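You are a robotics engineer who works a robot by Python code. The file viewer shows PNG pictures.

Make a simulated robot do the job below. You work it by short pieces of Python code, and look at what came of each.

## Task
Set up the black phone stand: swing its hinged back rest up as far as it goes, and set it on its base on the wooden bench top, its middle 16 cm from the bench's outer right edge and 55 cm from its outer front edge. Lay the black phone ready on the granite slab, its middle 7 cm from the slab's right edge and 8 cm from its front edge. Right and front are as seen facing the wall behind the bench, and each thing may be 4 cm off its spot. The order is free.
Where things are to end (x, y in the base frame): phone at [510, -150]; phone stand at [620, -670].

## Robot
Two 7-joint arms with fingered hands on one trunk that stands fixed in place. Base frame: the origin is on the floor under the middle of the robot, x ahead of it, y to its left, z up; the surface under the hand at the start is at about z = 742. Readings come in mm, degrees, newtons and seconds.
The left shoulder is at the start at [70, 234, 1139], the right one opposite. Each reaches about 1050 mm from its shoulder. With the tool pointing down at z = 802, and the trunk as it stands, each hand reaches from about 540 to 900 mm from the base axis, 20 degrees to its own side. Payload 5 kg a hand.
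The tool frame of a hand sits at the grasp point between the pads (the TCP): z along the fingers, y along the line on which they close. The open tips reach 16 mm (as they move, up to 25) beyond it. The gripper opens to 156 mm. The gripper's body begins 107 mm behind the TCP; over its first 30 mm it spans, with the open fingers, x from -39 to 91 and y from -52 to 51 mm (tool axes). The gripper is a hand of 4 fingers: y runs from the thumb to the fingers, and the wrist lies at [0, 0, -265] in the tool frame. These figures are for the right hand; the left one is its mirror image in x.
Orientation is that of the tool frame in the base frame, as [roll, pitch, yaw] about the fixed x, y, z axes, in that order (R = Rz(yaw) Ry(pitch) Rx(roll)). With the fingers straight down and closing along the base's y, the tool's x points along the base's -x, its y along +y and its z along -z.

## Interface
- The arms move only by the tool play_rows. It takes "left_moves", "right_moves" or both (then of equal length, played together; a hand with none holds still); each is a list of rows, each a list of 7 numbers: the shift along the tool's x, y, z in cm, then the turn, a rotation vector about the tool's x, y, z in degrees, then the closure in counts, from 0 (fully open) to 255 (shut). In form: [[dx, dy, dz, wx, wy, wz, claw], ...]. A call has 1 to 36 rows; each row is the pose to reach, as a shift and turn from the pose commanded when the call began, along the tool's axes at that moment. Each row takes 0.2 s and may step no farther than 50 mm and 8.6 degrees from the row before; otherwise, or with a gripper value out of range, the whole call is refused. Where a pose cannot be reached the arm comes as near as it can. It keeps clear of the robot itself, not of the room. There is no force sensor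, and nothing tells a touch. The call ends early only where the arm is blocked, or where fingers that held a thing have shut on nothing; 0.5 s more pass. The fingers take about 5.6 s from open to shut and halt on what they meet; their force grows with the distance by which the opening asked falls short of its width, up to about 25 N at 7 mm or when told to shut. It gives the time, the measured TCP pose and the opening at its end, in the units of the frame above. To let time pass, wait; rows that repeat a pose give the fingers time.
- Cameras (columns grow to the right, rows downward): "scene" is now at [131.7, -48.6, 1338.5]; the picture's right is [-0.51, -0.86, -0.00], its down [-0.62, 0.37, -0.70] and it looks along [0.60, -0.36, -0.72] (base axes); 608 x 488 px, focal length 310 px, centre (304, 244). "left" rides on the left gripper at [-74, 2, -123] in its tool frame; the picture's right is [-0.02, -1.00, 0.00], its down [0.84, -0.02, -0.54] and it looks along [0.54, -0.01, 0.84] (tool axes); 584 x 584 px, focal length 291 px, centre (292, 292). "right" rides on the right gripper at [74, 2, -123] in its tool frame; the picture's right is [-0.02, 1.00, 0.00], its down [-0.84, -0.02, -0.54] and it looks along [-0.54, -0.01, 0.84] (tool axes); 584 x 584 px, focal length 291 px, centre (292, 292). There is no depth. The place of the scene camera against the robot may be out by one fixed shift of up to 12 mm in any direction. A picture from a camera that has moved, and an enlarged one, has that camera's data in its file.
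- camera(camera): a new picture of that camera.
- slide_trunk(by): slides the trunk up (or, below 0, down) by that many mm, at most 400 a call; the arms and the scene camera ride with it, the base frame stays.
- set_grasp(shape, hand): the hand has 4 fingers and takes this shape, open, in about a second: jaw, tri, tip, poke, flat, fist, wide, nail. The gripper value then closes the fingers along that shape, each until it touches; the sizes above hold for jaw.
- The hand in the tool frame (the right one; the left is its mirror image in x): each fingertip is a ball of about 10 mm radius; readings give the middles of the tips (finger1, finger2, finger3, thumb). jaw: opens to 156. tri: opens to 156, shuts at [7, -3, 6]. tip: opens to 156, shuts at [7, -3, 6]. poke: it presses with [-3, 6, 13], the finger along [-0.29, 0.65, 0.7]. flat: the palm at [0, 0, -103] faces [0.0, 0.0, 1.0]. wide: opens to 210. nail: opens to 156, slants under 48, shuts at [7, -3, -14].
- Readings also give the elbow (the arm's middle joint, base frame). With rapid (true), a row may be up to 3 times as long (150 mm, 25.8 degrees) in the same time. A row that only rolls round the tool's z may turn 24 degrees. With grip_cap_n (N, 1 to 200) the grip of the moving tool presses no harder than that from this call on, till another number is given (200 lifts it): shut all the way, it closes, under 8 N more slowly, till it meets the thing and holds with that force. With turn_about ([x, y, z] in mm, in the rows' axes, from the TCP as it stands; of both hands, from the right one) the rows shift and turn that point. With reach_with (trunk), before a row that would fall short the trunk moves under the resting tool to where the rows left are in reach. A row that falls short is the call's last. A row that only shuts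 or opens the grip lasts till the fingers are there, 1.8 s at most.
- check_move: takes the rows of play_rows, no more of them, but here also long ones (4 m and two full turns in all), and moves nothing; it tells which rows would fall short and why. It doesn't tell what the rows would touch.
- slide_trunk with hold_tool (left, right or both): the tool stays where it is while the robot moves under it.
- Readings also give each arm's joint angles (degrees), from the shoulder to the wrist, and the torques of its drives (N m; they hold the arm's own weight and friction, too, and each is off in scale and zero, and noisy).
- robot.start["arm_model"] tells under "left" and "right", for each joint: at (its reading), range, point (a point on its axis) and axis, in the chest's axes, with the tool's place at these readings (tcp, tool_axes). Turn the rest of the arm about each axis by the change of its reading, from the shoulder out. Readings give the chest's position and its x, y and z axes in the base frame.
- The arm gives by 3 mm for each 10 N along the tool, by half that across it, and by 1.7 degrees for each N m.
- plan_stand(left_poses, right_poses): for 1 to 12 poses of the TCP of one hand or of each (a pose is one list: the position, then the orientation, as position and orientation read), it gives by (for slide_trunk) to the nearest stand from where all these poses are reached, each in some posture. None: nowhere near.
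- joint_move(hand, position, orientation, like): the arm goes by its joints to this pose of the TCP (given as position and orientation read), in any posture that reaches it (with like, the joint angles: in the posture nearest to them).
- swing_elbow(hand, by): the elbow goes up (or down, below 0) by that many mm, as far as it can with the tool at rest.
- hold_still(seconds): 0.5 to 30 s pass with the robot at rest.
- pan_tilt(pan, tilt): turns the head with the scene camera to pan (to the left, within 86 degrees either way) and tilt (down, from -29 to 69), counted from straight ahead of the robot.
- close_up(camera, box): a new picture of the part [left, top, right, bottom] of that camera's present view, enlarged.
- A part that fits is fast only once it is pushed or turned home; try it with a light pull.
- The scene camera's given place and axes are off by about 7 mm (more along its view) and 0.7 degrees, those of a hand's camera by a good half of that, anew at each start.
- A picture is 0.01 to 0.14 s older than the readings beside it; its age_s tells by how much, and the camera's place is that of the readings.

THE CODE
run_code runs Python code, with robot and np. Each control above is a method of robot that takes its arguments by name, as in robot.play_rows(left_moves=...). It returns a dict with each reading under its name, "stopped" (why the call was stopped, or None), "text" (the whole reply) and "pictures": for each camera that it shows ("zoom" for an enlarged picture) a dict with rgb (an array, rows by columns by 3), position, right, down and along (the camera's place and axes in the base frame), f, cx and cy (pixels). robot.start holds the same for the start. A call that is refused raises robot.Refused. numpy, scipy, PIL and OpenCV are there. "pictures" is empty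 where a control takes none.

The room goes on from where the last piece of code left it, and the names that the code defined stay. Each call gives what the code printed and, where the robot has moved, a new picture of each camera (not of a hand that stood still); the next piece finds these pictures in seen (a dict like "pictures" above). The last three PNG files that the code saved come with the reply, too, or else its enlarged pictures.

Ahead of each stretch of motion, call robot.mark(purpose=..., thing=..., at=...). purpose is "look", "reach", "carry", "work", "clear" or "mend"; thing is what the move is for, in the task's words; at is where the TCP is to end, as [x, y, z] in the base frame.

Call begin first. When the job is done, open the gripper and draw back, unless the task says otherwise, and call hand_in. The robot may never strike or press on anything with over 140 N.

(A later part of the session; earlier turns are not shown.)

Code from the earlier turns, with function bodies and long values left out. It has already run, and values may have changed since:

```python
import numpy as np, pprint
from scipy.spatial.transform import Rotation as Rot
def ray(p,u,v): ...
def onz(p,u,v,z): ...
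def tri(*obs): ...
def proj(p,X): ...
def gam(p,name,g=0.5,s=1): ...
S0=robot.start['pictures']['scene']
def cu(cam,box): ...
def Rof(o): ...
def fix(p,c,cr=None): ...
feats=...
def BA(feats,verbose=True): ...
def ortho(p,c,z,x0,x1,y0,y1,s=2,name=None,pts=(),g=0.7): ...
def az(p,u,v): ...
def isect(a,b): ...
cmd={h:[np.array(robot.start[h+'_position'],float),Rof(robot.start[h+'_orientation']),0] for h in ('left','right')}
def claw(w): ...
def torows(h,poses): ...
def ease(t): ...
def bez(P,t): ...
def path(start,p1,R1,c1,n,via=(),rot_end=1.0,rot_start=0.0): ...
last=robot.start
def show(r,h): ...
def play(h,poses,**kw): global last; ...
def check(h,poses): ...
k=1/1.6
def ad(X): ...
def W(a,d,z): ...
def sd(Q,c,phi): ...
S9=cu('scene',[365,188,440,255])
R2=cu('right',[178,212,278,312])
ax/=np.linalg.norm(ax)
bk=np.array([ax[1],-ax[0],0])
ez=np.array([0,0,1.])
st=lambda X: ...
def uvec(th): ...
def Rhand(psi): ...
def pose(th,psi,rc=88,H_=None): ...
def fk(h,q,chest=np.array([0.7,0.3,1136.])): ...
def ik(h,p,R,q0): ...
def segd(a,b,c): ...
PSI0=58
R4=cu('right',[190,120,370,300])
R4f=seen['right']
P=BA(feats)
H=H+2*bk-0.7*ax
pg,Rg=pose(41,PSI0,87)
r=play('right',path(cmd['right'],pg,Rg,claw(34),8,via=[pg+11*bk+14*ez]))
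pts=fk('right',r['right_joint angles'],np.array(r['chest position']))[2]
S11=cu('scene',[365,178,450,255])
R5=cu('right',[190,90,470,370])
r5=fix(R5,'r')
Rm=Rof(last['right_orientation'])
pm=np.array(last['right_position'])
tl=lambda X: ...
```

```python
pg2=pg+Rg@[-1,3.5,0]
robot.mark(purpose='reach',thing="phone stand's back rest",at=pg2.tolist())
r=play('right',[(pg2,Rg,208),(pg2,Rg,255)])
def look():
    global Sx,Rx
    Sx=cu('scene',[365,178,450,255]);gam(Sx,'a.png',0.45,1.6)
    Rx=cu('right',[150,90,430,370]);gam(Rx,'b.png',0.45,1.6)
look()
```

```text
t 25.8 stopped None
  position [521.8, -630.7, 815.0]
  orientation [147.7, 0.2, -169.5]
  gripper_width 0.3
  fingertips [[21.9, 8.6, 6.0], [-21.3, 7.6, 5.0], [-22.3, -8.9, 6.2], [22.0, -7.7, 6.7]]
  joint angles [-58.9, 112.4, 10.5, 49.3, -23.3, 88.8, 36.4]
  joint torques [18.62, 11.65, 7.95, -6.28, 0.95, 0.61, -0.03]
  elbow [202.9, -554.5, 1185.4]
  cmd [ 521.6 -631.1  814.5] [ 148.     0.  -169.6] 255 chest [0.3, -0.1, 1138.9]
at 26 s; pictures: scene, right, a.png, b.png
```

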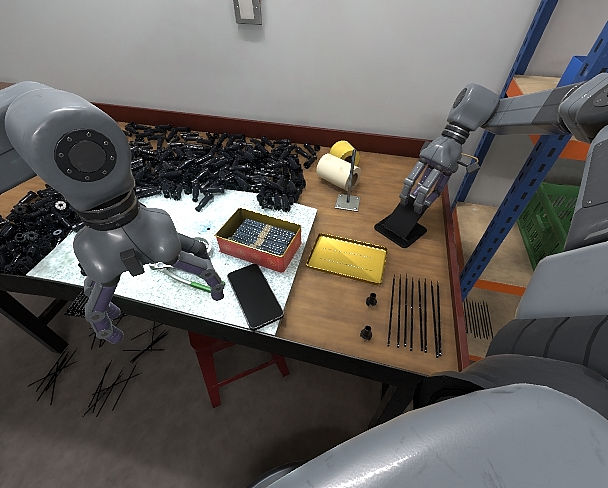

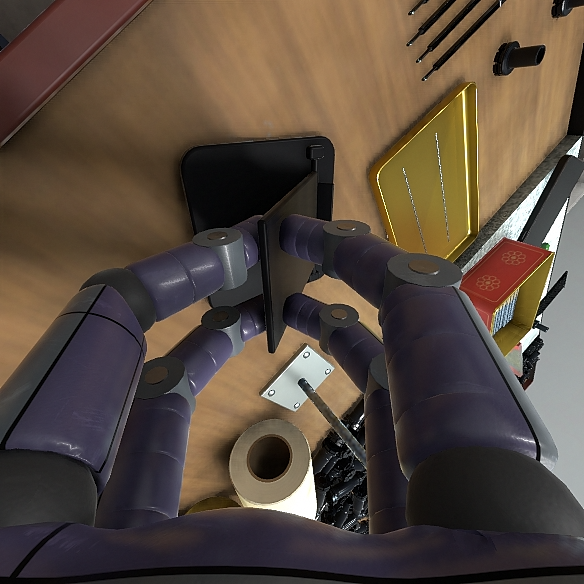

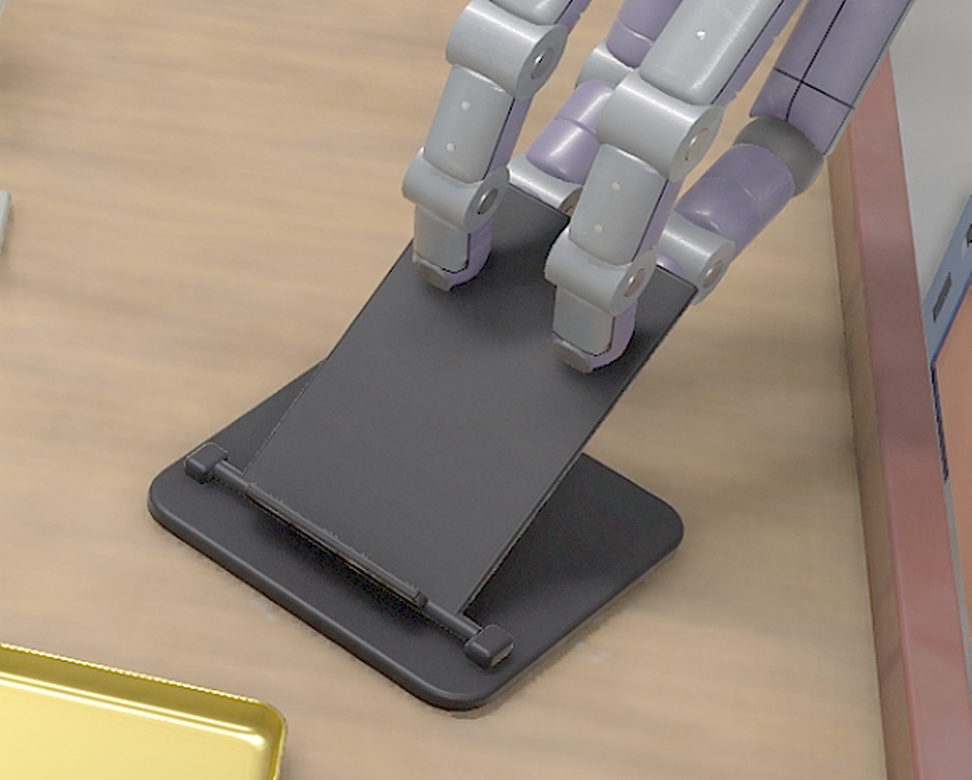

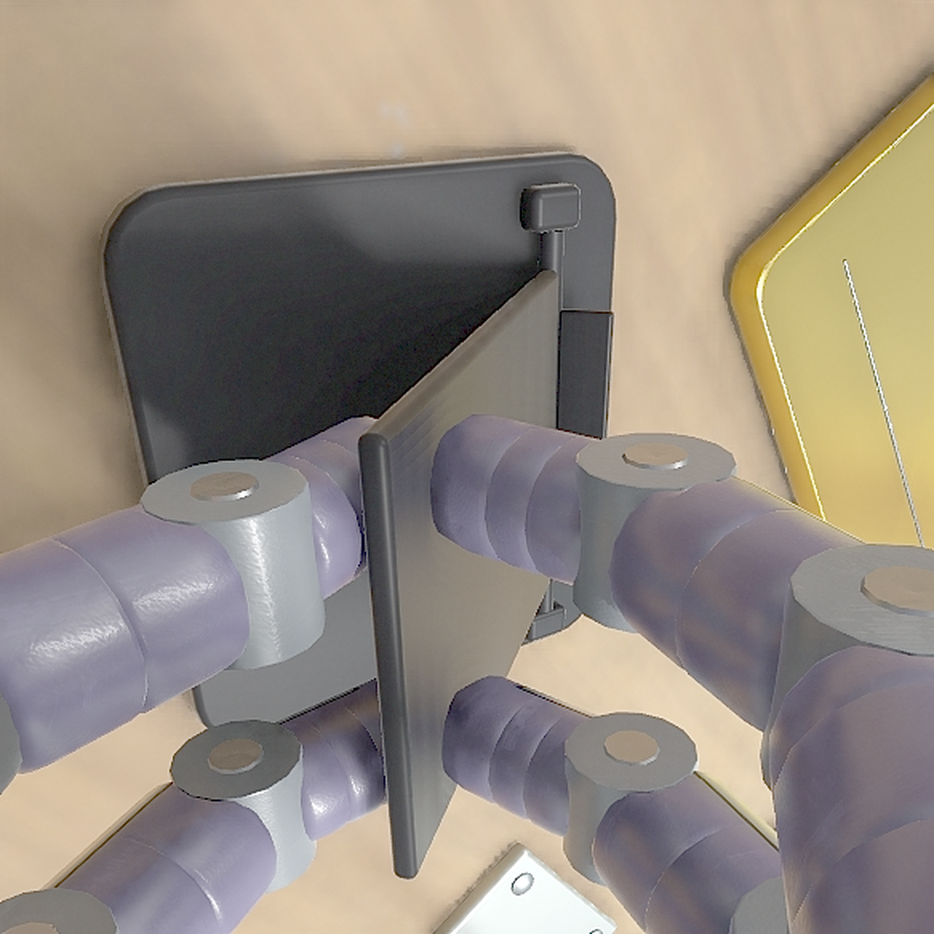

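```python
hl=np.array([0,23.8,90.])
Hc=pg2+Rg@hl;print(Hc,H)
def arc(psi,dz=0,db=0,H_=None):
    R=Rhand(psi);return ((Hc if H_ is None else H_)+dz*ez+db*bk-R@hl,R,255)
Sg,Rgp=Sx,Rx
robot.mark(purpose='work',thing="phone stand's back rest",at=arc(78,-1.5)[0].tolist())
n=10
r=play('right',[arc(58+20*ease(i/n),-1.5*min(1,i/3)) for i in range(1,n+1)])
look()
```

```text
[ 509.4 -564.3  750.8] [ 508.7 -566.5  750.5]
t 28.2 stopped None
  position [517.9, -607.2, 836.3]
  orientation [167.6, 0.0, -169.7]
  gripper_width 0.4
  fingertips [[21.6, 8.5, 4.5], [-21.3, 7.6, 5.0], [-22.3, -8.9, 6.2], [22.6, -9.6, 5.9]]
  joint angles [-18.7, 104.8, -5.8, 74.5, -57.5, 76.7, 59.1]
  joint torques [13.81, 18.57, 10.08, -1.41, 0.88, -0.03, 0.09]
  elbow [130.9, -573.5, 1208.5]
  cmd [ 516.9 -605.6  832.4] [ 168.    -0.  -169.6] 255 chest [-0.1, 0.3, 1138.5]
at 28 s; pictures: scene, right, a.png, b.png
```

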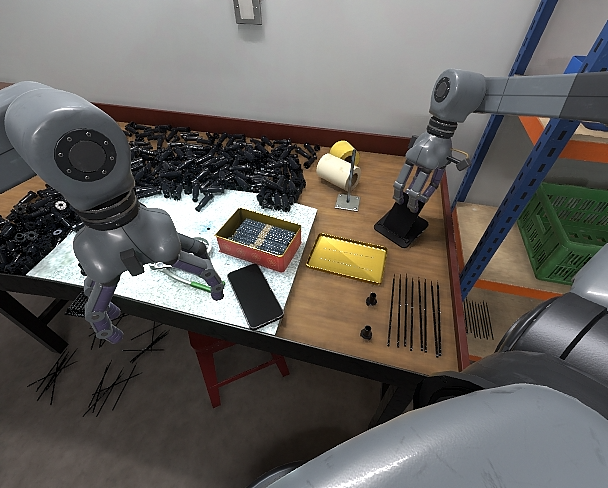

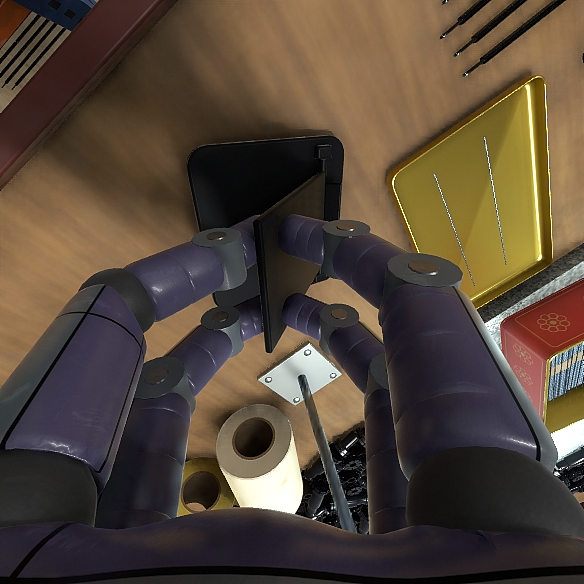

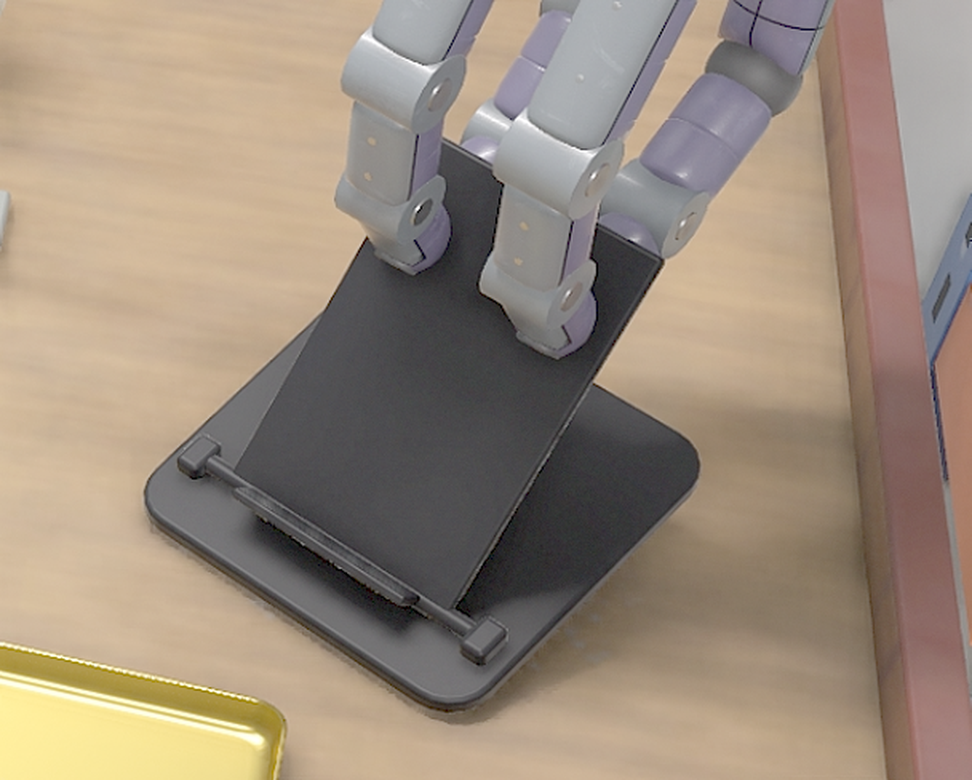

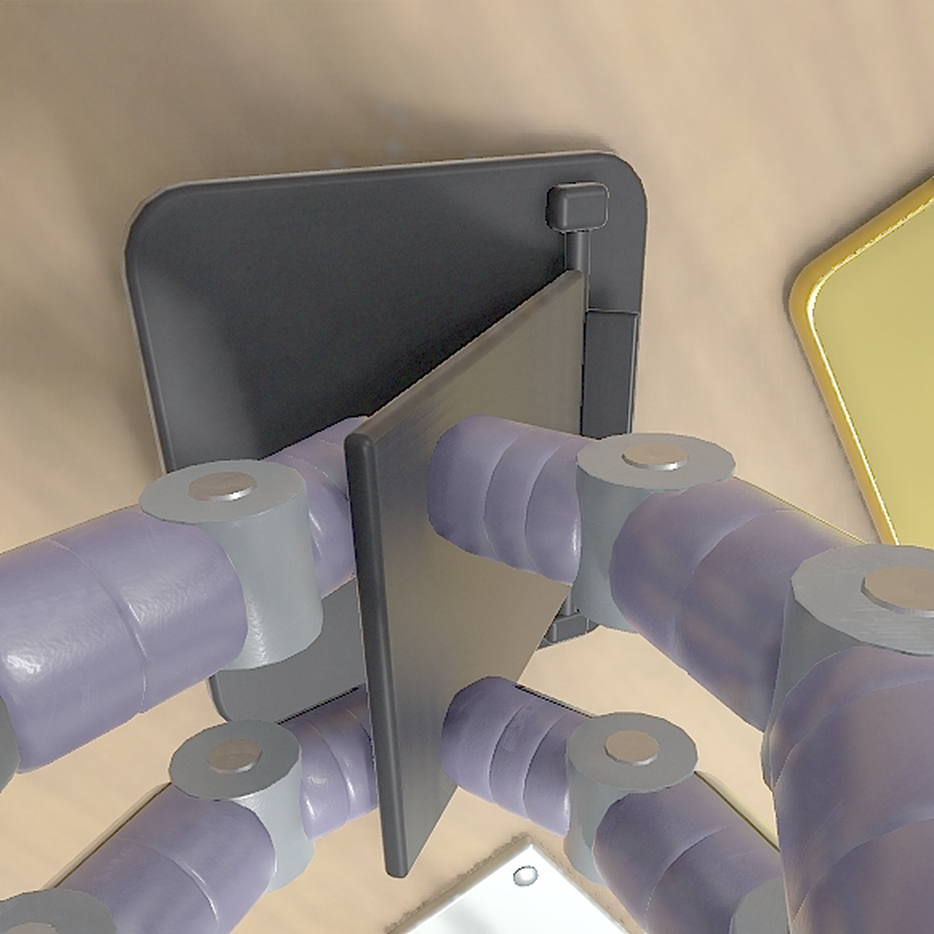

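```python
def meas(Sp,Rp,d):
    s=fix(Sp,'s');r_=fix(Rp,'r');X={}
    for n,(a,b) in d.items():
        x,e=tri((s,a[0]*k,a[1]*k),(r_,b[0]*k,b[1]*k));X[n]=st(x);print(n,X[n],e)
    an=lambda v:np.degrees(np.arctan2(v[2],v[1]))
    a=an(X['ta']-X['ha']);b=an(X['rc']-X['fc']);print('plate',a,'base',b,'rel',a-b);return X
X0=meas(Sg,Rgp,dict(ha=((490,642),(558,207)),ta=((695,289),(381,441)),rc=((678,524),(124,207)),fc=((455,695),(600,172))))
X1=meas(Sx,Rx,dict(ha=((484,634),(583,206)),ta=((660,262),(367,441)),rc=((694,458),(146,203)),fc=((452,694),(630,170))))
```

```text
ha [-47.    1.5 751.2] [0.2, 0.2]
ta [-35.1  78.4 820.6] [0.1, 0.1]
rc [-52.7  83.3 745.4] [0.7, 0.7]
fc [-50.6 -14.5 744.3] [0.8, 0.8]
plate 42.094884253420894 base 0.6297710099864221 rel 41.46511324343447
ha [-46.8  -3.3 757. ] [0.3, 0.3]
ta [-34.4  51.5 843.8] [0.8, 0.8]
rc [-52.6  77.2 773.2] [0.8, 0.8]
fc [-50.7 -17.  746.3] [0.6, 0.6]
plate 57.68042628088106 base 15.944266844166064 rel 41.73615943671499
at 28 s; pictures: none, as the robot has not moved
```

```python
def frame(yaw):
    a=np.array([np.cos(np.radians(yaw)),np.sin(np.radians(yaw)),0]);return a,np.array([a[1],-a[0],0])
def RR(psi,yaw):
    a,b=frame(yaw);z=-(np.cos(np.radians(psi))*b+np.sin(np.radians(psi))*ez);x=-a;return np.array([x,np.cross(z,x),z]).T
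def RL(beta,yaw):
    a,b=frame(yaw);x=-(np.cos(np.radians(beta))*b+np.sin(np.radians(beta))*ez);z=-a;return np.array([x,np.cross(z,x),z]).T
eul=lambda R:Rot.from_matrix(R).as_euler('xyz',degrees=True).tolist()
# can the left hand press the base where it stands?
for roll in (180,225,245):
    print(roll,robot.plan_stand(left_poses=[[470,-615,765,roll-360 if roll>180 else roll,0,200]])['text'])
for yaw,Hm in [(45,np.array([450,-350,905.])),(55,np.array([470,-370,905.]))]:
    a,b=frame(yaw);Rr=RR(82,yaw);pm_=Hm-Rr@[0,10,93]
    pr=path(cmd['right'],pm_,Rr,255,16,via=[cmd['right'][0]+[0,0,130]],rot_start=0.15)
    check('right',pr)
    q=np.array(last['right_joint angles'])
    for p,R,c in pr: q,e=ik('right',p,R,q)
    print(q,e,fk('right',q)[2][3])
    def lp(beta,off): R=RL(beta,yaw);return (Hm+R@[-50,6,-(43+6+off)],R,180)
    pl=path(cmd['left'],*lp(35,50),18)+[lp(35,0),lp(15,0),lp(-15,0)]
    check('left',pl)
    q=np.array(last['left_joint angles'])
    for i,(p,R,c) in enumerate(pl):
        q,e=ik('left',p,R,q)
        if i>=17 or i%5==0: print(p,q,round(e,2),fk('left',q)[2][[3,5]].ravel())
```

```text
180 by: None
225 by: None
245 by: None
every row is in reach
right fingertips at the last pose, as now bent (base frame): [[443.0, -375.0, 992.0], [475.0, -345.0, 992.0], [487.0, -356.0, 988.0], [456.0, -388.0, 988.0]]
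[  1.9 117.4  -2.  109.1 -56.8  85.4  60.3] 7.276447594938288e-05 [  98.  -545.6 1297.9]
left hand would fall short: row 21 (row 21: the arm would meet the robot's body; short by 10.0 mm and 12.0 degrees; the last pose is in reach with the trunk moved by -50.0 mm; with reach_with the robot looks for a place from which the rows are in reach)
left fingertips at the last pose, as now bent (base frame): [[514.0, -353.0, 809.0], [484.0, -323.0, 820.0], [511.0, -350.0, 965.0], [541.0, -380.0, 953.0]]
[460.8  -2.8 930. ] [ 87.5  35.4 -79.9 108.9 -88.8  98.1 -20.1] 0.0 [ 375.8  411.1 1128.6  461.3    1.1 1194.6]
[483.7 -80.7 929.7] [ 77.1  36.  -73.6 103.4 -82.7  81.5 -43.2] 0.0 [ 367.9  414.9 1077.6  511.1   26.5 1170. ]
[ 520.7 -206.7  929.2] [ 58.5  19.2 -64.4  77.4 -63.2  74.2 -93. ] 0.0 [ 369.2  321.4  969.6  632.4   -1.2 1052.8]
[ 548.3 -300.7  928.8] [  61.7  -14.6  -61.6   22.2  -47.    97.4 -136.6] 0.01 [ 371.   117.5  992.3  728.5 -107.4  940.9]
[ 551.4 -311.4  928.8] [  75.6  -21.1 -147.    16.    42.6  100.9 -151.2] 0.69 [ 374.9   90.7 1029.4  737.3 -123.5  929.2]
[ 516.  -346.7  928.8] [  83.5  -18.2 -142.    34.8   40.8   91.  -156.5] 0.01 [ 393.   105.2 1073.3  703.1 -159.6  928.8]
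[ 519.9 -350.6  912.1] [  77.2  -22.6 -147.    22.9   43.4   95.1 -134.4] 0.02 [ 374.    82.4 1038.8  707.  -163.5  912.2]
[ 517.7 -348.4  886.3] [  73.3  -23.  -147.    19.5   41.4   95.5 -105. ] 2.11 [ 365.8   80.4 1018.8  701.7 -158.8  887.6]
every row is in reach
right fingertips at the last pose, as now bent (base frame): [[468.0, -396.0, 992.0], [494.0, -360.0, 992.0], [508.0, -370.0, 988.0], [482.0, -406.0, 988.0]]
[ -5.6 117.9   3.7 103.6 -57.3  86.8  48.3] 6.357767415465787e-05 [ 119.3 -542.5 1298.8]
every row is in reach
left fingertips at the last pose, as now bent (base frame): [[533.0, -362.0, 809.0], [498.0, -337.0, 820.0], [530.0, -360.0, 965.0], [565.0, -384.0, 953.0]]
[460.9  -2.8 930. ] [ 87.5  35.4 -79.9 108.9 -88.8  98.1 -20. ] 0.0 [ 375.8  411.2 1128.7  461.     1.  1194.6]
[486.7 -81.5 929.7] [ 77.6  36.5 -73.8 104.9 -84.6  80.1 -40.4] 0.0 [ 366.6  417.9 1080.3  502.6   26.6 1170.7]
[ 528.5 -208.7  929.2] [ 57.3  22.4 -64.   82.9 -66.4  67.  -88.5] 0.0 [ 361.1  340.6  966.5  610.7    8.9 1055.3]
[ 559.6 -303.6  928.8] [  54.8   -5.6  -58.6   41.   -49.7   83.5 -130. ] 0.0 [363.9 171.9 950.  704.5 -82.6 941.4]
[ 563.2 -314.4  928.8] [  56.8  -10.8  -58.4   31.4  -47.5   87.8 -135.7] 0.0 [364.4 140.9 964.3 714.9 -97.6 928.8]
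[ 534.5 -355.3  928.8] [  55.   -13.1  -59.3   34.1  -48.6   83.3 -134.6] 0.0 [ 355.1  126.9  956.9  686.2 -138.6  928.8]
[ 538.9 -358.5  912.1] [  56.   -15.4  -60.8   28.2  -46.8   84.8 -118. ] 0.0 [ 354.2  113.4  964.2  690.7 -141.7  912.2]
[ 536.4 -356.7  886.3] [ 55.5 -16.3 -62.9  24.5 -45.3  85.7 -91.3] 0.0 [ 350.2  107.3  962.1  688.2 -139.9  886.3]
at 28 s; pictures: scene
```

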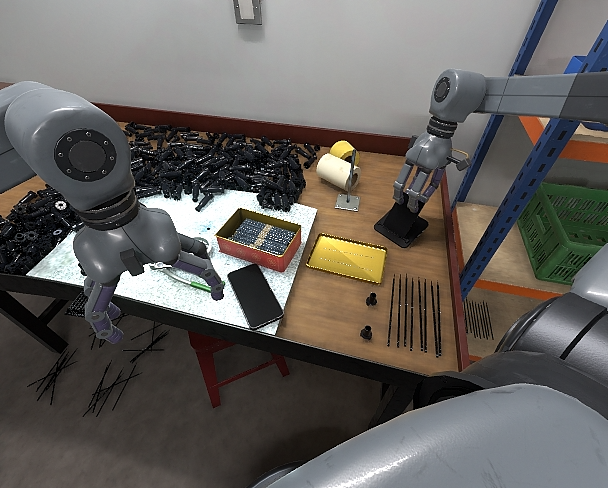

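```python
YAW=60;Hm=np.array([480,-350,935.]);a_,b_=frame(YAW);Rr=RR(82,YAW);pm_=Hm-Rr@[0,10,93]
pr=path(cmd['right'],pm_,Rr,255,17,via=[cmd['right'][0]+[0,0,150]],rot_start=0.15)
def lp(beta,off): R=RL(beta,YAW);return (Hm+R@[-50,6,-(43+6+off)],R,180)
t1=robot.check_move(right_moves=torows('right',pr))['text']
t2=robot.check_move(left_moves=torows('left',path(cmd['left'],*lp(35,50),18)+[lp(35,0),lp(15,0),lp(-15,0)]))['text']
print(t1,t2,pm_)
if 'every row' in t1 and 'every row' in t2:
    robot.mark(purpose='carry',thing='phone stand',at=pm_.tolist())
    r=play('right',pr)
    uv=proj(fix(S0,'s'),Hm+[10,-10,30]);print(uv)
    BOX=[int(uv[0])-62,int(uv[1])-52,int(uv[0])+62,int(uv[1])+48]
    def look():
        global Sx,Rx
        Sx=cu('scene',BOX);gam(Sx,'a.png',0.45,1.6)
        Rx=cu('right',[130,90,410,370]);gam(Rx,'b.png',0.45,1.6)
    look()
```

```text
every row is in reach
right fingertips at the last pose, as now bent (base frame): [[480.0, -376.0, 1022.0], [503.0, -338.0, 1022.0], [517.0, -347.0, 1018.0], [495.0, -385.0, 1018.0]] every row is in reach
left fingertips at the last pose, as now bent (base frame): [[542.0, -336.0, 839.0], [506.0, -315.0, 850.0], [539.0, -334.0, 995.0], [576.0, -355.0, 983.0]] [ 499.8 -361.4 1025.7]
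t 32.0 stopped None
  position [499.0, -361.9, 1024.5]
  orientation [172.2, 0.0, -120.0]
  gripper_width 0.0
  fingertips [[21.9, 9.5, 6.0], [-22.3, 9.2, 6.1], [-22.8, -7.9, 4.5], [22.1, -7.4, 4.2]]
  joint angles [-9.5, 122.0, 9.4, 102.1, -53.9, 87.7, 44.9]
  joint torques [17.28, 13.16, 12.54, -5.56, 1.12, 0.14, 0.07]
  elbow [134.9, -525.8, 1320.9]
  cmd [ 499.8 -361.4 1025.7] [ 172.    0. -120.] 255.0 chest [0.3, -0.2, 1138.5]
[342.8 197.7]
at 32 s; pictures: scene, right, a.png, b.png
```

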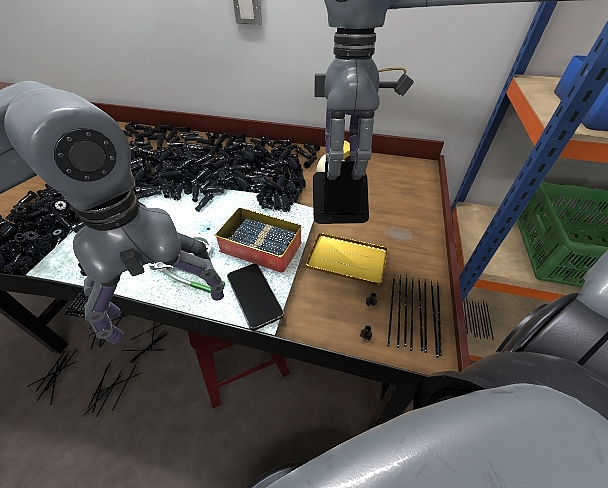

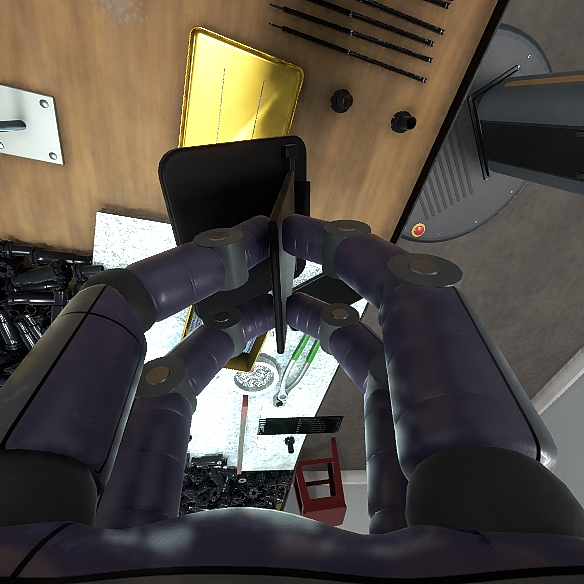

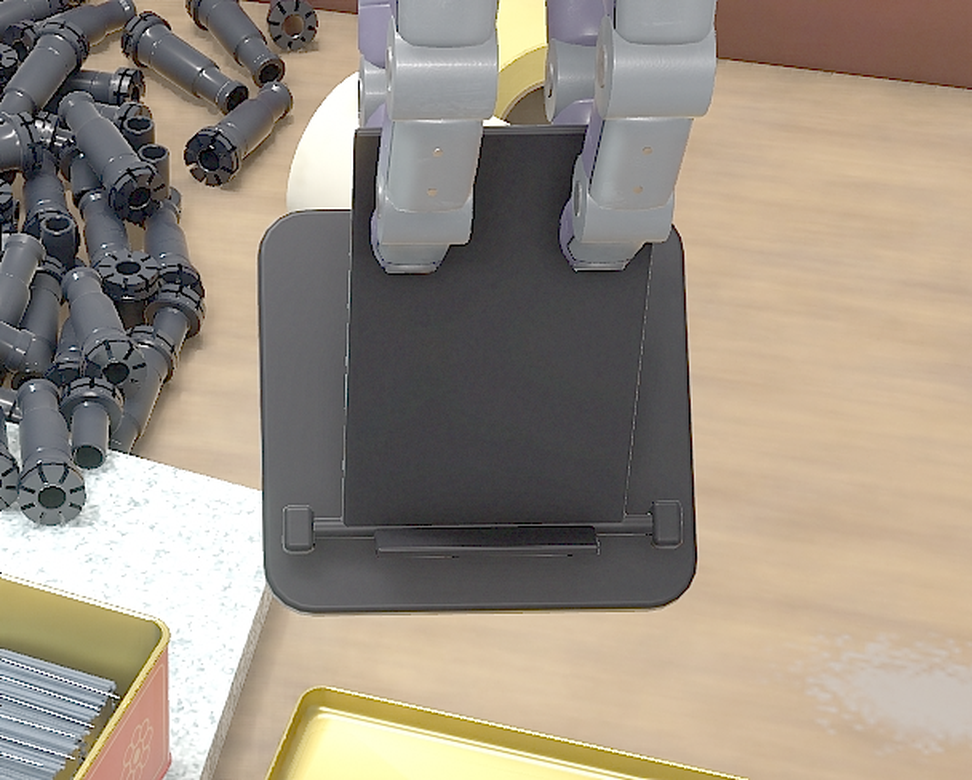

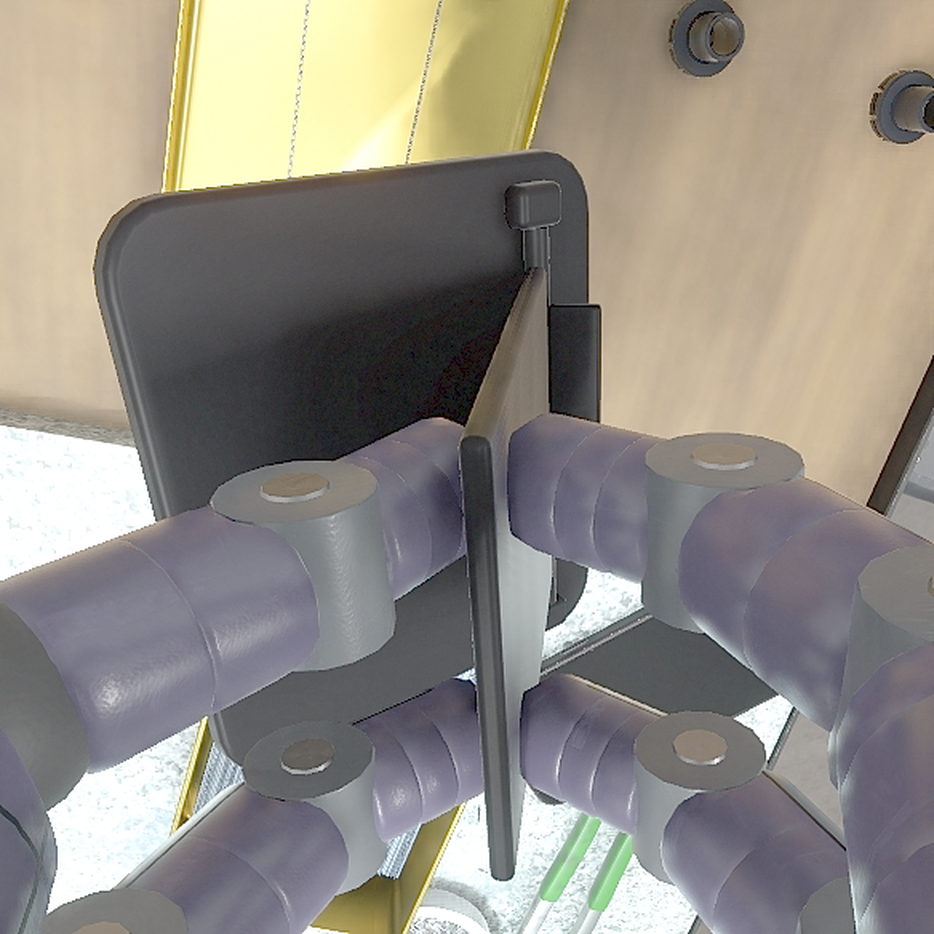

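```python
st=lambda X:np.array([(X-Hm)@a_,(X-Hm)@b_,X[2]])
X2=meas(Sx,Rx,dict(ha=((668,521),(540,204)),rc=((674,222),(116,214)),fc=((685,594),(573,167)),tb=((356,133),(511,875)),ba=((623,520),(542,272)),lipa=((597,541),(600,307))))
Rm=Rof(last['right_orientation']);pm=np.array(last['right_position'])
for n,x in X2.items(): print(n,Rm.T@(Hm*[1,1,0]+x[0]*a_+x[1]*b_+x[2]*ez-pm))
Sair,Rair=Sx,Rx
```

```text
ha [-50.5   6.1 934.9] [0.4, 0.4]
rc [-57.1  77.2 977.5] [0.3, 0.3]
fc [-55.6  -3.5 918.3] [0.7, 0.7]
tb [  33.1   27.1 1036.2] [0.1, 0.1]
ba [-38.4   6.  935.7] [0.9, 0.9]
lipa [-30.6  -5.5 938.4] [0.2, 0.2]
Traceback (most recent call last):
  File "code40", line 3, in <module>
    X2=meas(Sx,Rx,dict(ha=((668,521),(540,204)),rc=((674,222),(116,214)),fc=((685,594),(573,167)),tb=((356,133),(511,875)),ba=((623,520),(542,272)),lipa=((597,541),(600,307))))
  File "code37", line 7, in meas
    a=an(X['ta']-X['ha']);b=an(X['rc']-X['fc']);print('plate',a,'base',b,'rel',a-b);return X
         ~^^^^^^
KeyError: 'ta'
at 32 s; pictures: none, as the robot has not moved
```

```python
Sair,Rair=Sx,Rx
Hh=Hm*[1,1,0]-2.8*a_+7.6*b_+932.9*ez
def lp(beta,off,c): R=RL(beta,YAW);return (Hh+R@[-50,5.7,-(43+6+off)],R,c)
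p,R,c=lp(36.3,34,claw(42))
pl=path(cmd['left'],p,R,c,19,via=[p+110*a_],rot_end=0.97)
rows=np.array(torows('left',pl))
mx=max(np.degrees(Rot.from_matrix(A[1].T@B[1]).magnitude()) for A,B in zip(pl[:-1],pl[1:]));print(mx)
if mx>8.5: pl=path(cmd['left'],p,R,c,21,via=[p+110*a_])
t=robot.check_move(left_moves=torows('left',pl))['text'];print(t)
if 'every row' in t:
    robot.mark(purpose='reach',thing="phone stand's base",at=lp(36.3,0,0)[0].tolist())
    r=play('left',pl);show(r,'right')
    look();Lx=cu('left',[150,120,430,400]);gam(Lx,'c.png',0.45,1.6)
```

```text
8.609082315173081
every row is in reach
left fingertips at the last pose, as now bent (base frame): [[614.0, -341.0, 911.0], [583.0, -324.0, 885.0], [506.0, -279.0, 1006.0], [537.0, -297.0, 1032.0]]
t 36.7 stopped None
  position [563.6, -304.0, 958.4]
  orientation [-90.4, 36.3, 149.9]
  gripper_width 39.1
  fingertips [[-22.2, 28.9, 5.6], [22.2, 29.1, 6.2], [21.8, -29.3, 5.8], [-22.1, -29.1, 7.0]]
  joint angles [53.0, -3.5, -56.5, 47.1, -49.2, 79.3, -130.0]
  joint torques [27.35, -4.29, 5.77, 9.0, 1.43, 0.0, 0.02]
  elbow [360.6, 184.7, 940.9]
  cmd [ 564.5 -306.2  957.9] [-90.   36.3 150. ] 186.34615384615387 chest [0.5, -0.2, 1138.5]
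t 36.7 stopped None
  position [499.2, -361.8, 1024.5]
  orientation [172.1, 0.0, -120.0]
  gripper_width 0.1
  fingertips [[21.9, 9.5, 6.0], [-22.3, 9.2, 6.1], [-22.8, -7.9, 4.5], [22.1, -7.4, 4.2]]
  joint angles [-9.5, 122.0, 9.4, 102.0, -53.9, 87.7, 44.9]
  joint torques [17.58, 13.01, 12.3, -6.15, 1.08, 0.26, 0.06]
  elbow [135.6, -529.6, 1320.3]
  cmd [ 499.8 -361.4 1025.7] [ 172.    0. -120.] 255.0 chest [0.5, -0.2, 1138.5]
at 37 s; pictures: scene, left, a.png, b.png, c.png
```

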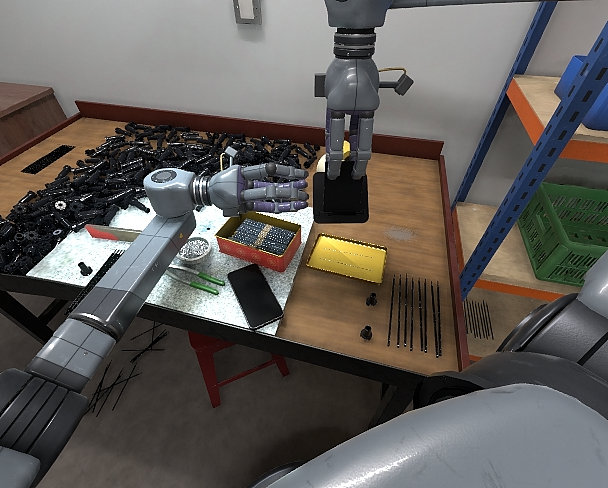

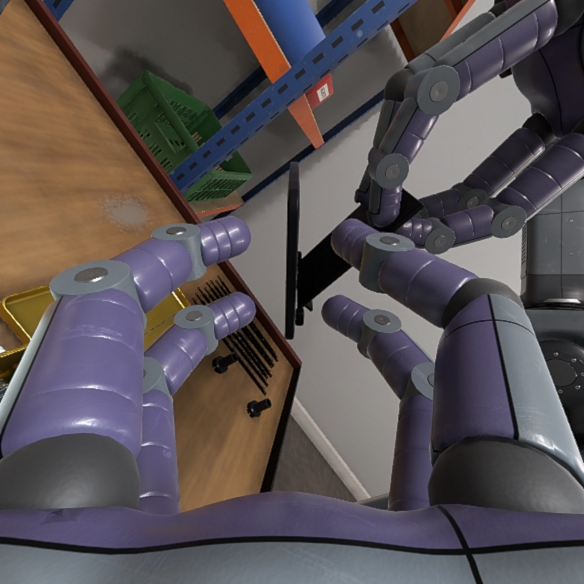

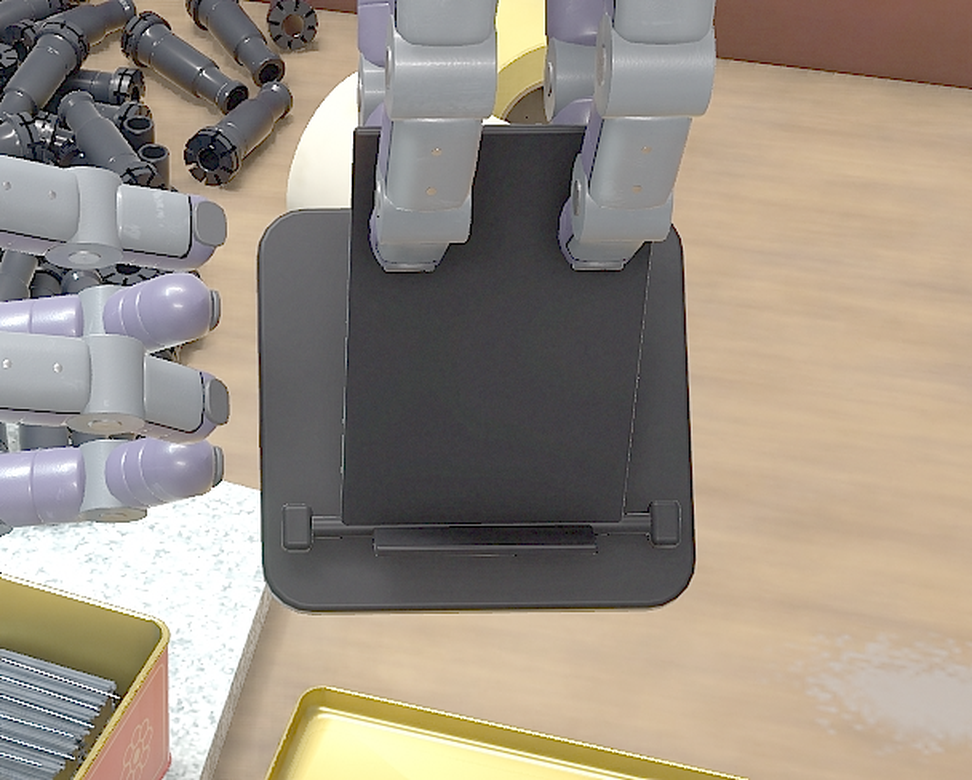

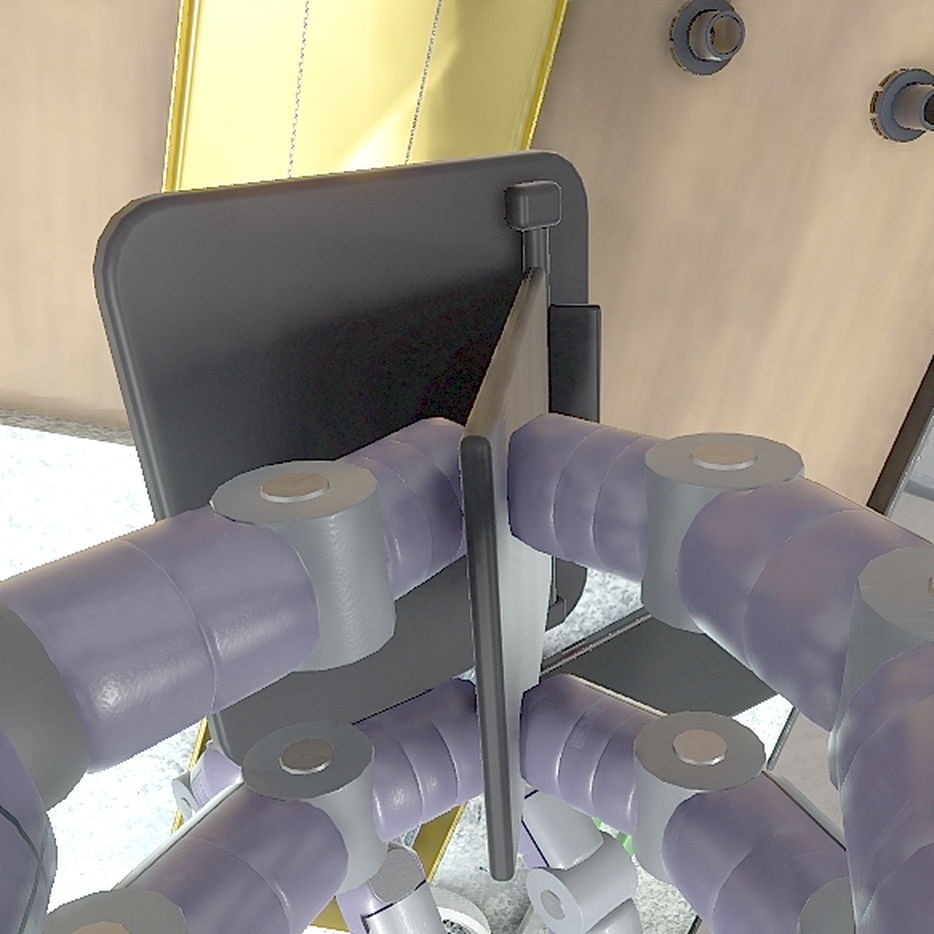

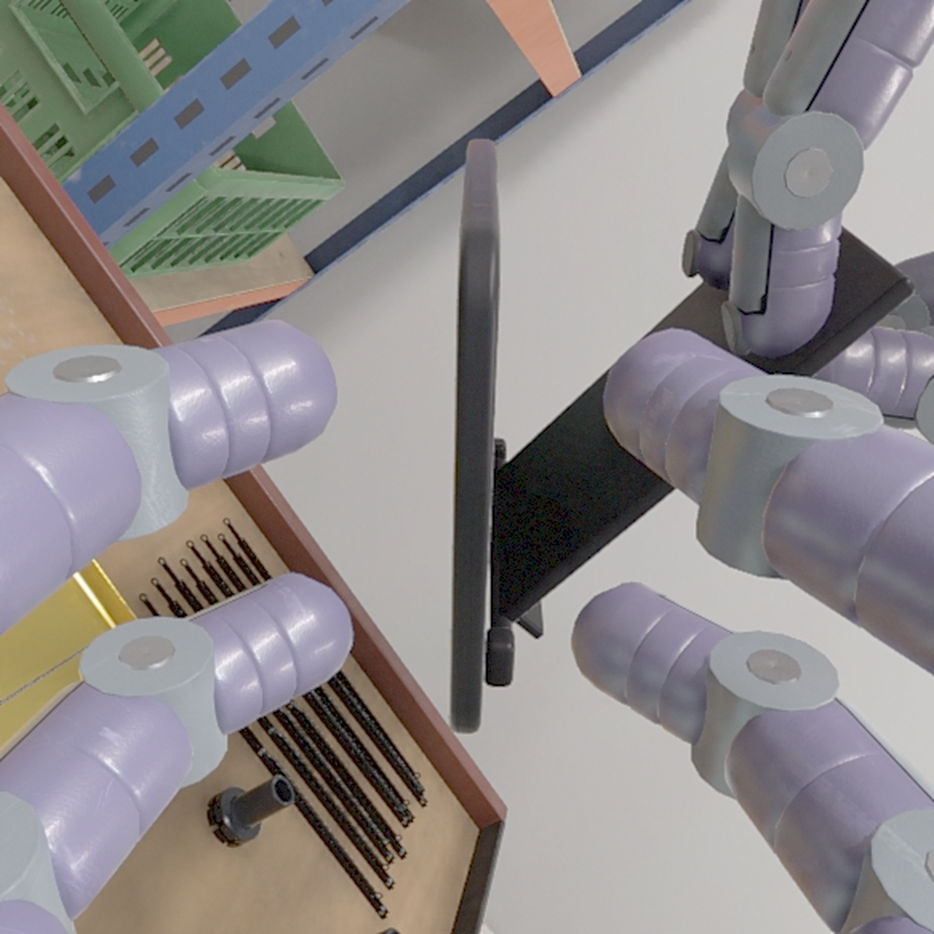

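```python
p0,Rl,c0=cmd['left']
p1=p0+Rl@[-1,-0.8,29.5]
robot.mark(purpose='reach',thing="phone stand's base",at=p1.tolist())
r=play('left',path(cmd['left'],p1,Rl,216,6)+[(p1,Rl,255)]);show(r,'right')
def look3():
    global Lx
    look();Lx=cu('left',[190,120,490,420]);gam(Lx,'c.png',0.45,1.6)
look3()
```

```text
t 39.8 stopped None
  position [548.9, -331.1, 959.1]
  orientation [-90.3, 36.5, 149.8]
  gripper_width 3.2
  fingertips [[-22.0, 9.7, 5.0], [21.7, 9.6, 4.9], [21.8, -10.3, 5.2], [-22.9, -9.1, 6.8]]
  joint angles [52.5, -5.5, -57.3, 47.7, -50.0, 76.8, -129.6]
  joint torques [26.62, -3.97, 6.27, 7.7, 1.39, -0.31, -0.01]
  elbow [357.1, 172.2, 943.3]
  cmd [ 550.  -331.9  959.1] [-90.   36.3 150. ] 255 chest [0.4, -0.2, 1138.5]
t 39.8 stopped None
  position [499.5, -361.7, 1024.2]
  orientation [172.3, 0.1, -120.2]
  gripper_width 0.1
  fingertips [[21.9, 9.5, 6.0], [-22.3, 9.2, 6.1], [-22.8, -7.9, 4.5], [22.1, -7.4, 4.2]]
  joint angles [-9.6, 121.9, 9.4, 102.0, -53.8, 87.6, 45.0]
  joint torques [18.06, 13.12, 11.75, -4.95, 1.07, 0.7, -0.03]
  elbow [135.6, -529.6, 1320.3]
  cmd [ 499.8 -361.4 1025.7] [ 172.    0. -120.] 255.0 chest [0.4, -0.2, 1138.5]
at 40 s; pictures: scene, left, a.png, b.png, c.png
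```

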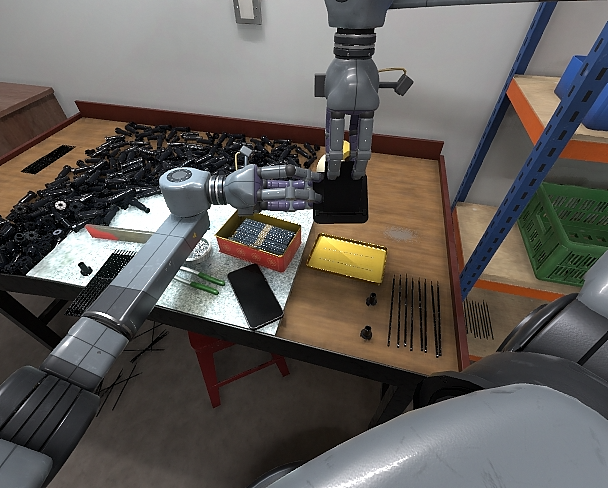

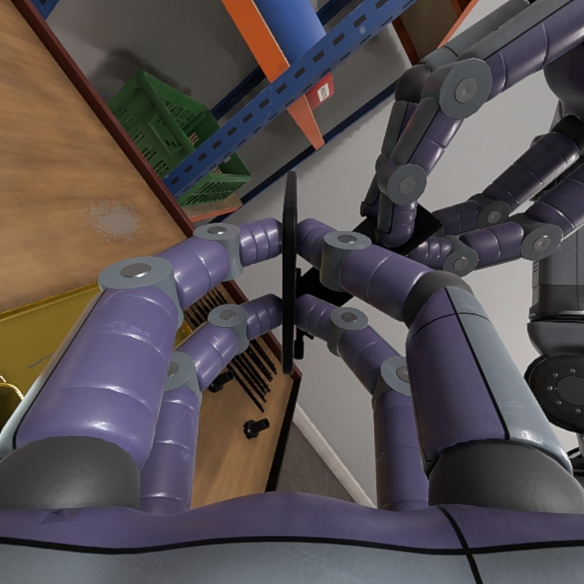

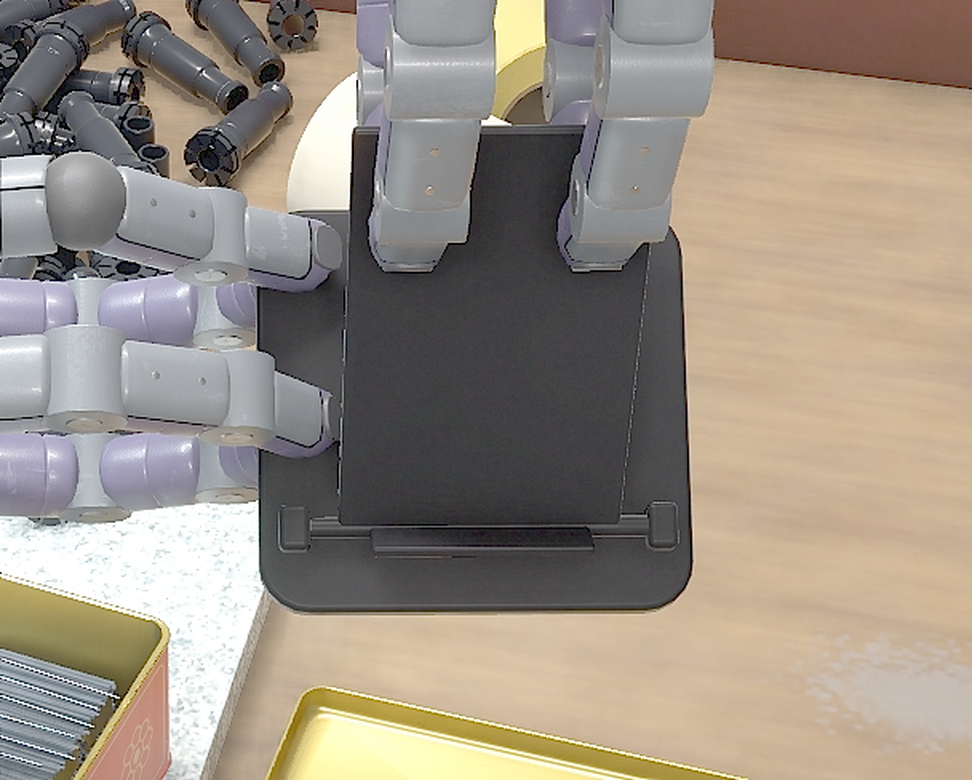

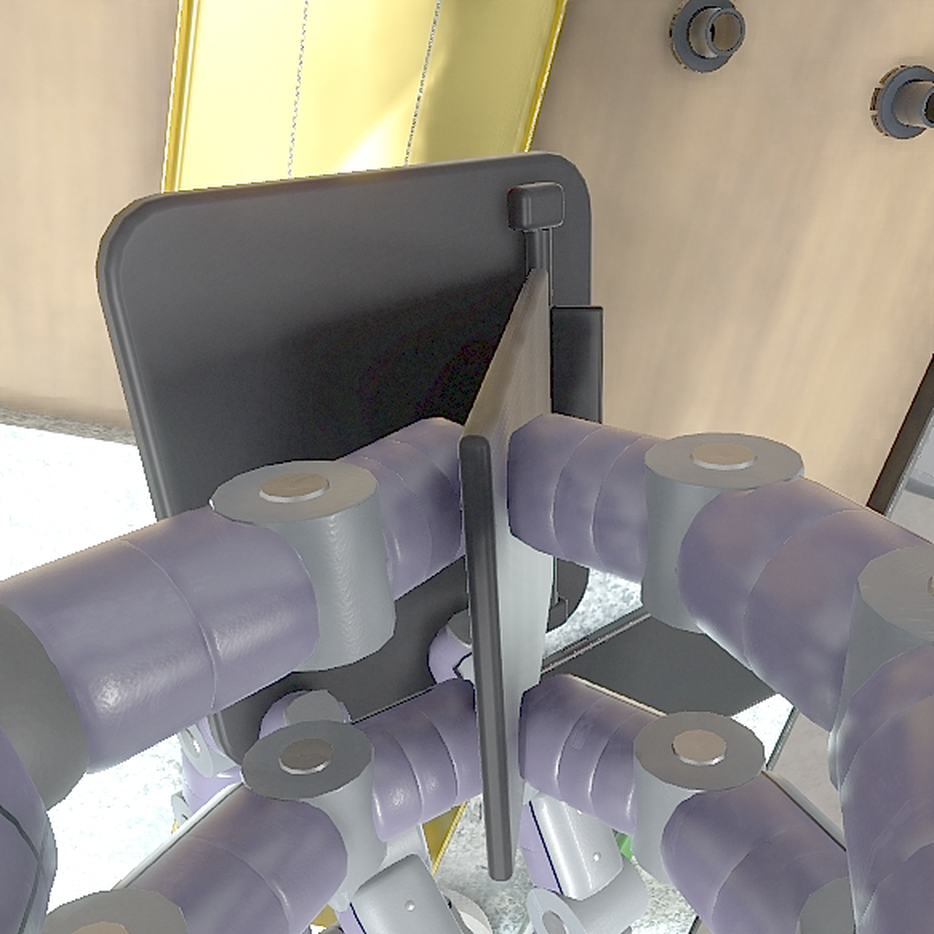

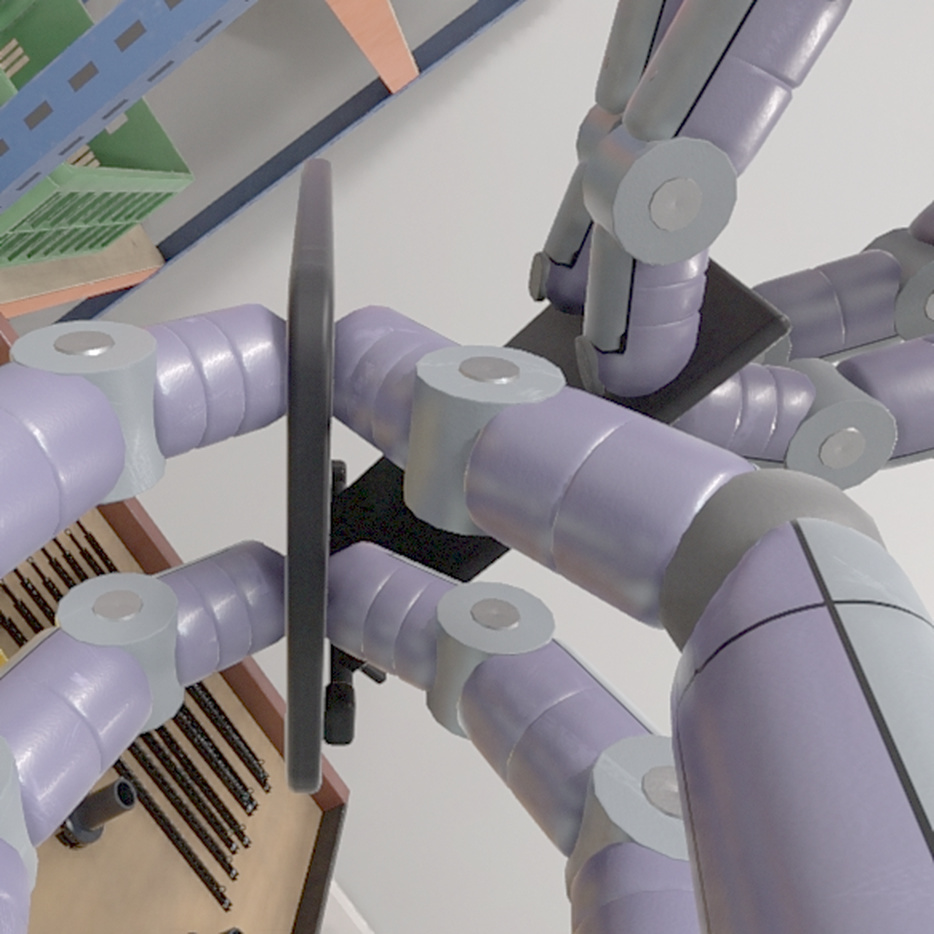

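```python
l=fix(Lx,'l');Rm=Rof(last['left_orientation']);pm=np.array(last['left_position'])
def ltool(p,u,v,z):
    Rm=Rof(last['left_orientation']);pm=np.array(last['left_position'])
    o,d=ray(fix(p,'l'),u*k,v*k);o=Rm.T@(o-pm);d=Rm.T@d;return o+d*(z-o[2])/d[2]
print('hinge',ltool(Lx,341,718,-2),'top corner',ltool(Lx,783,323,15),'tips',ltool(Lx,255,365,6),ltool(Lx,250,593,6),ltool(Lx,308,500,-5))
hL=np.array([49.5,-6,0]);HL=p1+Rl@hL
def larc(beta): R=RL(beta,YAW);return (HL-R@hL,R,255)
robot.mark(purpose='work',thing="phone stand's back rest",at=larc(16.3)[0].tolist())
n=9
r=play('left',[larc(36.3-20*ease(i/n)) for i in range(1,n+1)]);show(r,'right')
look3()
```

```text
hinge [43.1 -7.6 -2. ] top corner [-27.4 -74.7  15. ] tips [-21.8   7.9   6. ] [21.1  9.2  6. ] [-4.9 -0.5 -5. ]
t 42.1 stopped None
  position [552.9, -335.2, 943.5]
  orientation [-89.9, 16.7, 150.1]
  gripper_width 3.2
  fingertips [[-22.0, 9.7, 5.0], [21.7, 9.6, 4.9], [21.8, -10.3, 5.2], [-22.9, -9.1, 6.8]]
  joint angles [53.1, -6.4, -59.2, 44.1, -47.6, 77.3, -112.8]
  joint torques [27.46, -4.31, 6.57, 7.48, 1.48, -0.71, 0.19]
  elbow [358.8, 163.8, 945.6]
  cmd [ 555.  -334.8  942.8] [-90.   16.3 150. ] 255 chest [0.5, -0.3, 1138.5]
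t 42.1 stopped None
  position [500.6, -362.5, 1023.6]
  orientation [172.4, 0.1, -120.2]
  gripper_width 0.1
  fingertips [[21.9, 9.5, 6.0], [-22.3, 9.2, 6.1], [-22.8, -7.9, 4.5], [22.1, -7.4, 4.2]]
  joint angles [-9.6, 121.9, 9.4, 102.0, -53.8, 87.6, 44.9]
  joint torques [18.15, 13.32, 12.08, -4.77, 1.3, 1.02, 0.03]
  elbow [135.6, -529.6, 1320.3]
  cmd [ 499.8 -361.4 1025.7] [ 172.    0. -120.] 255.0 chest [0.5, -0.3, 1138.5]
at 42 s; pictures: scene, left, a.png, b.png, c.png
```

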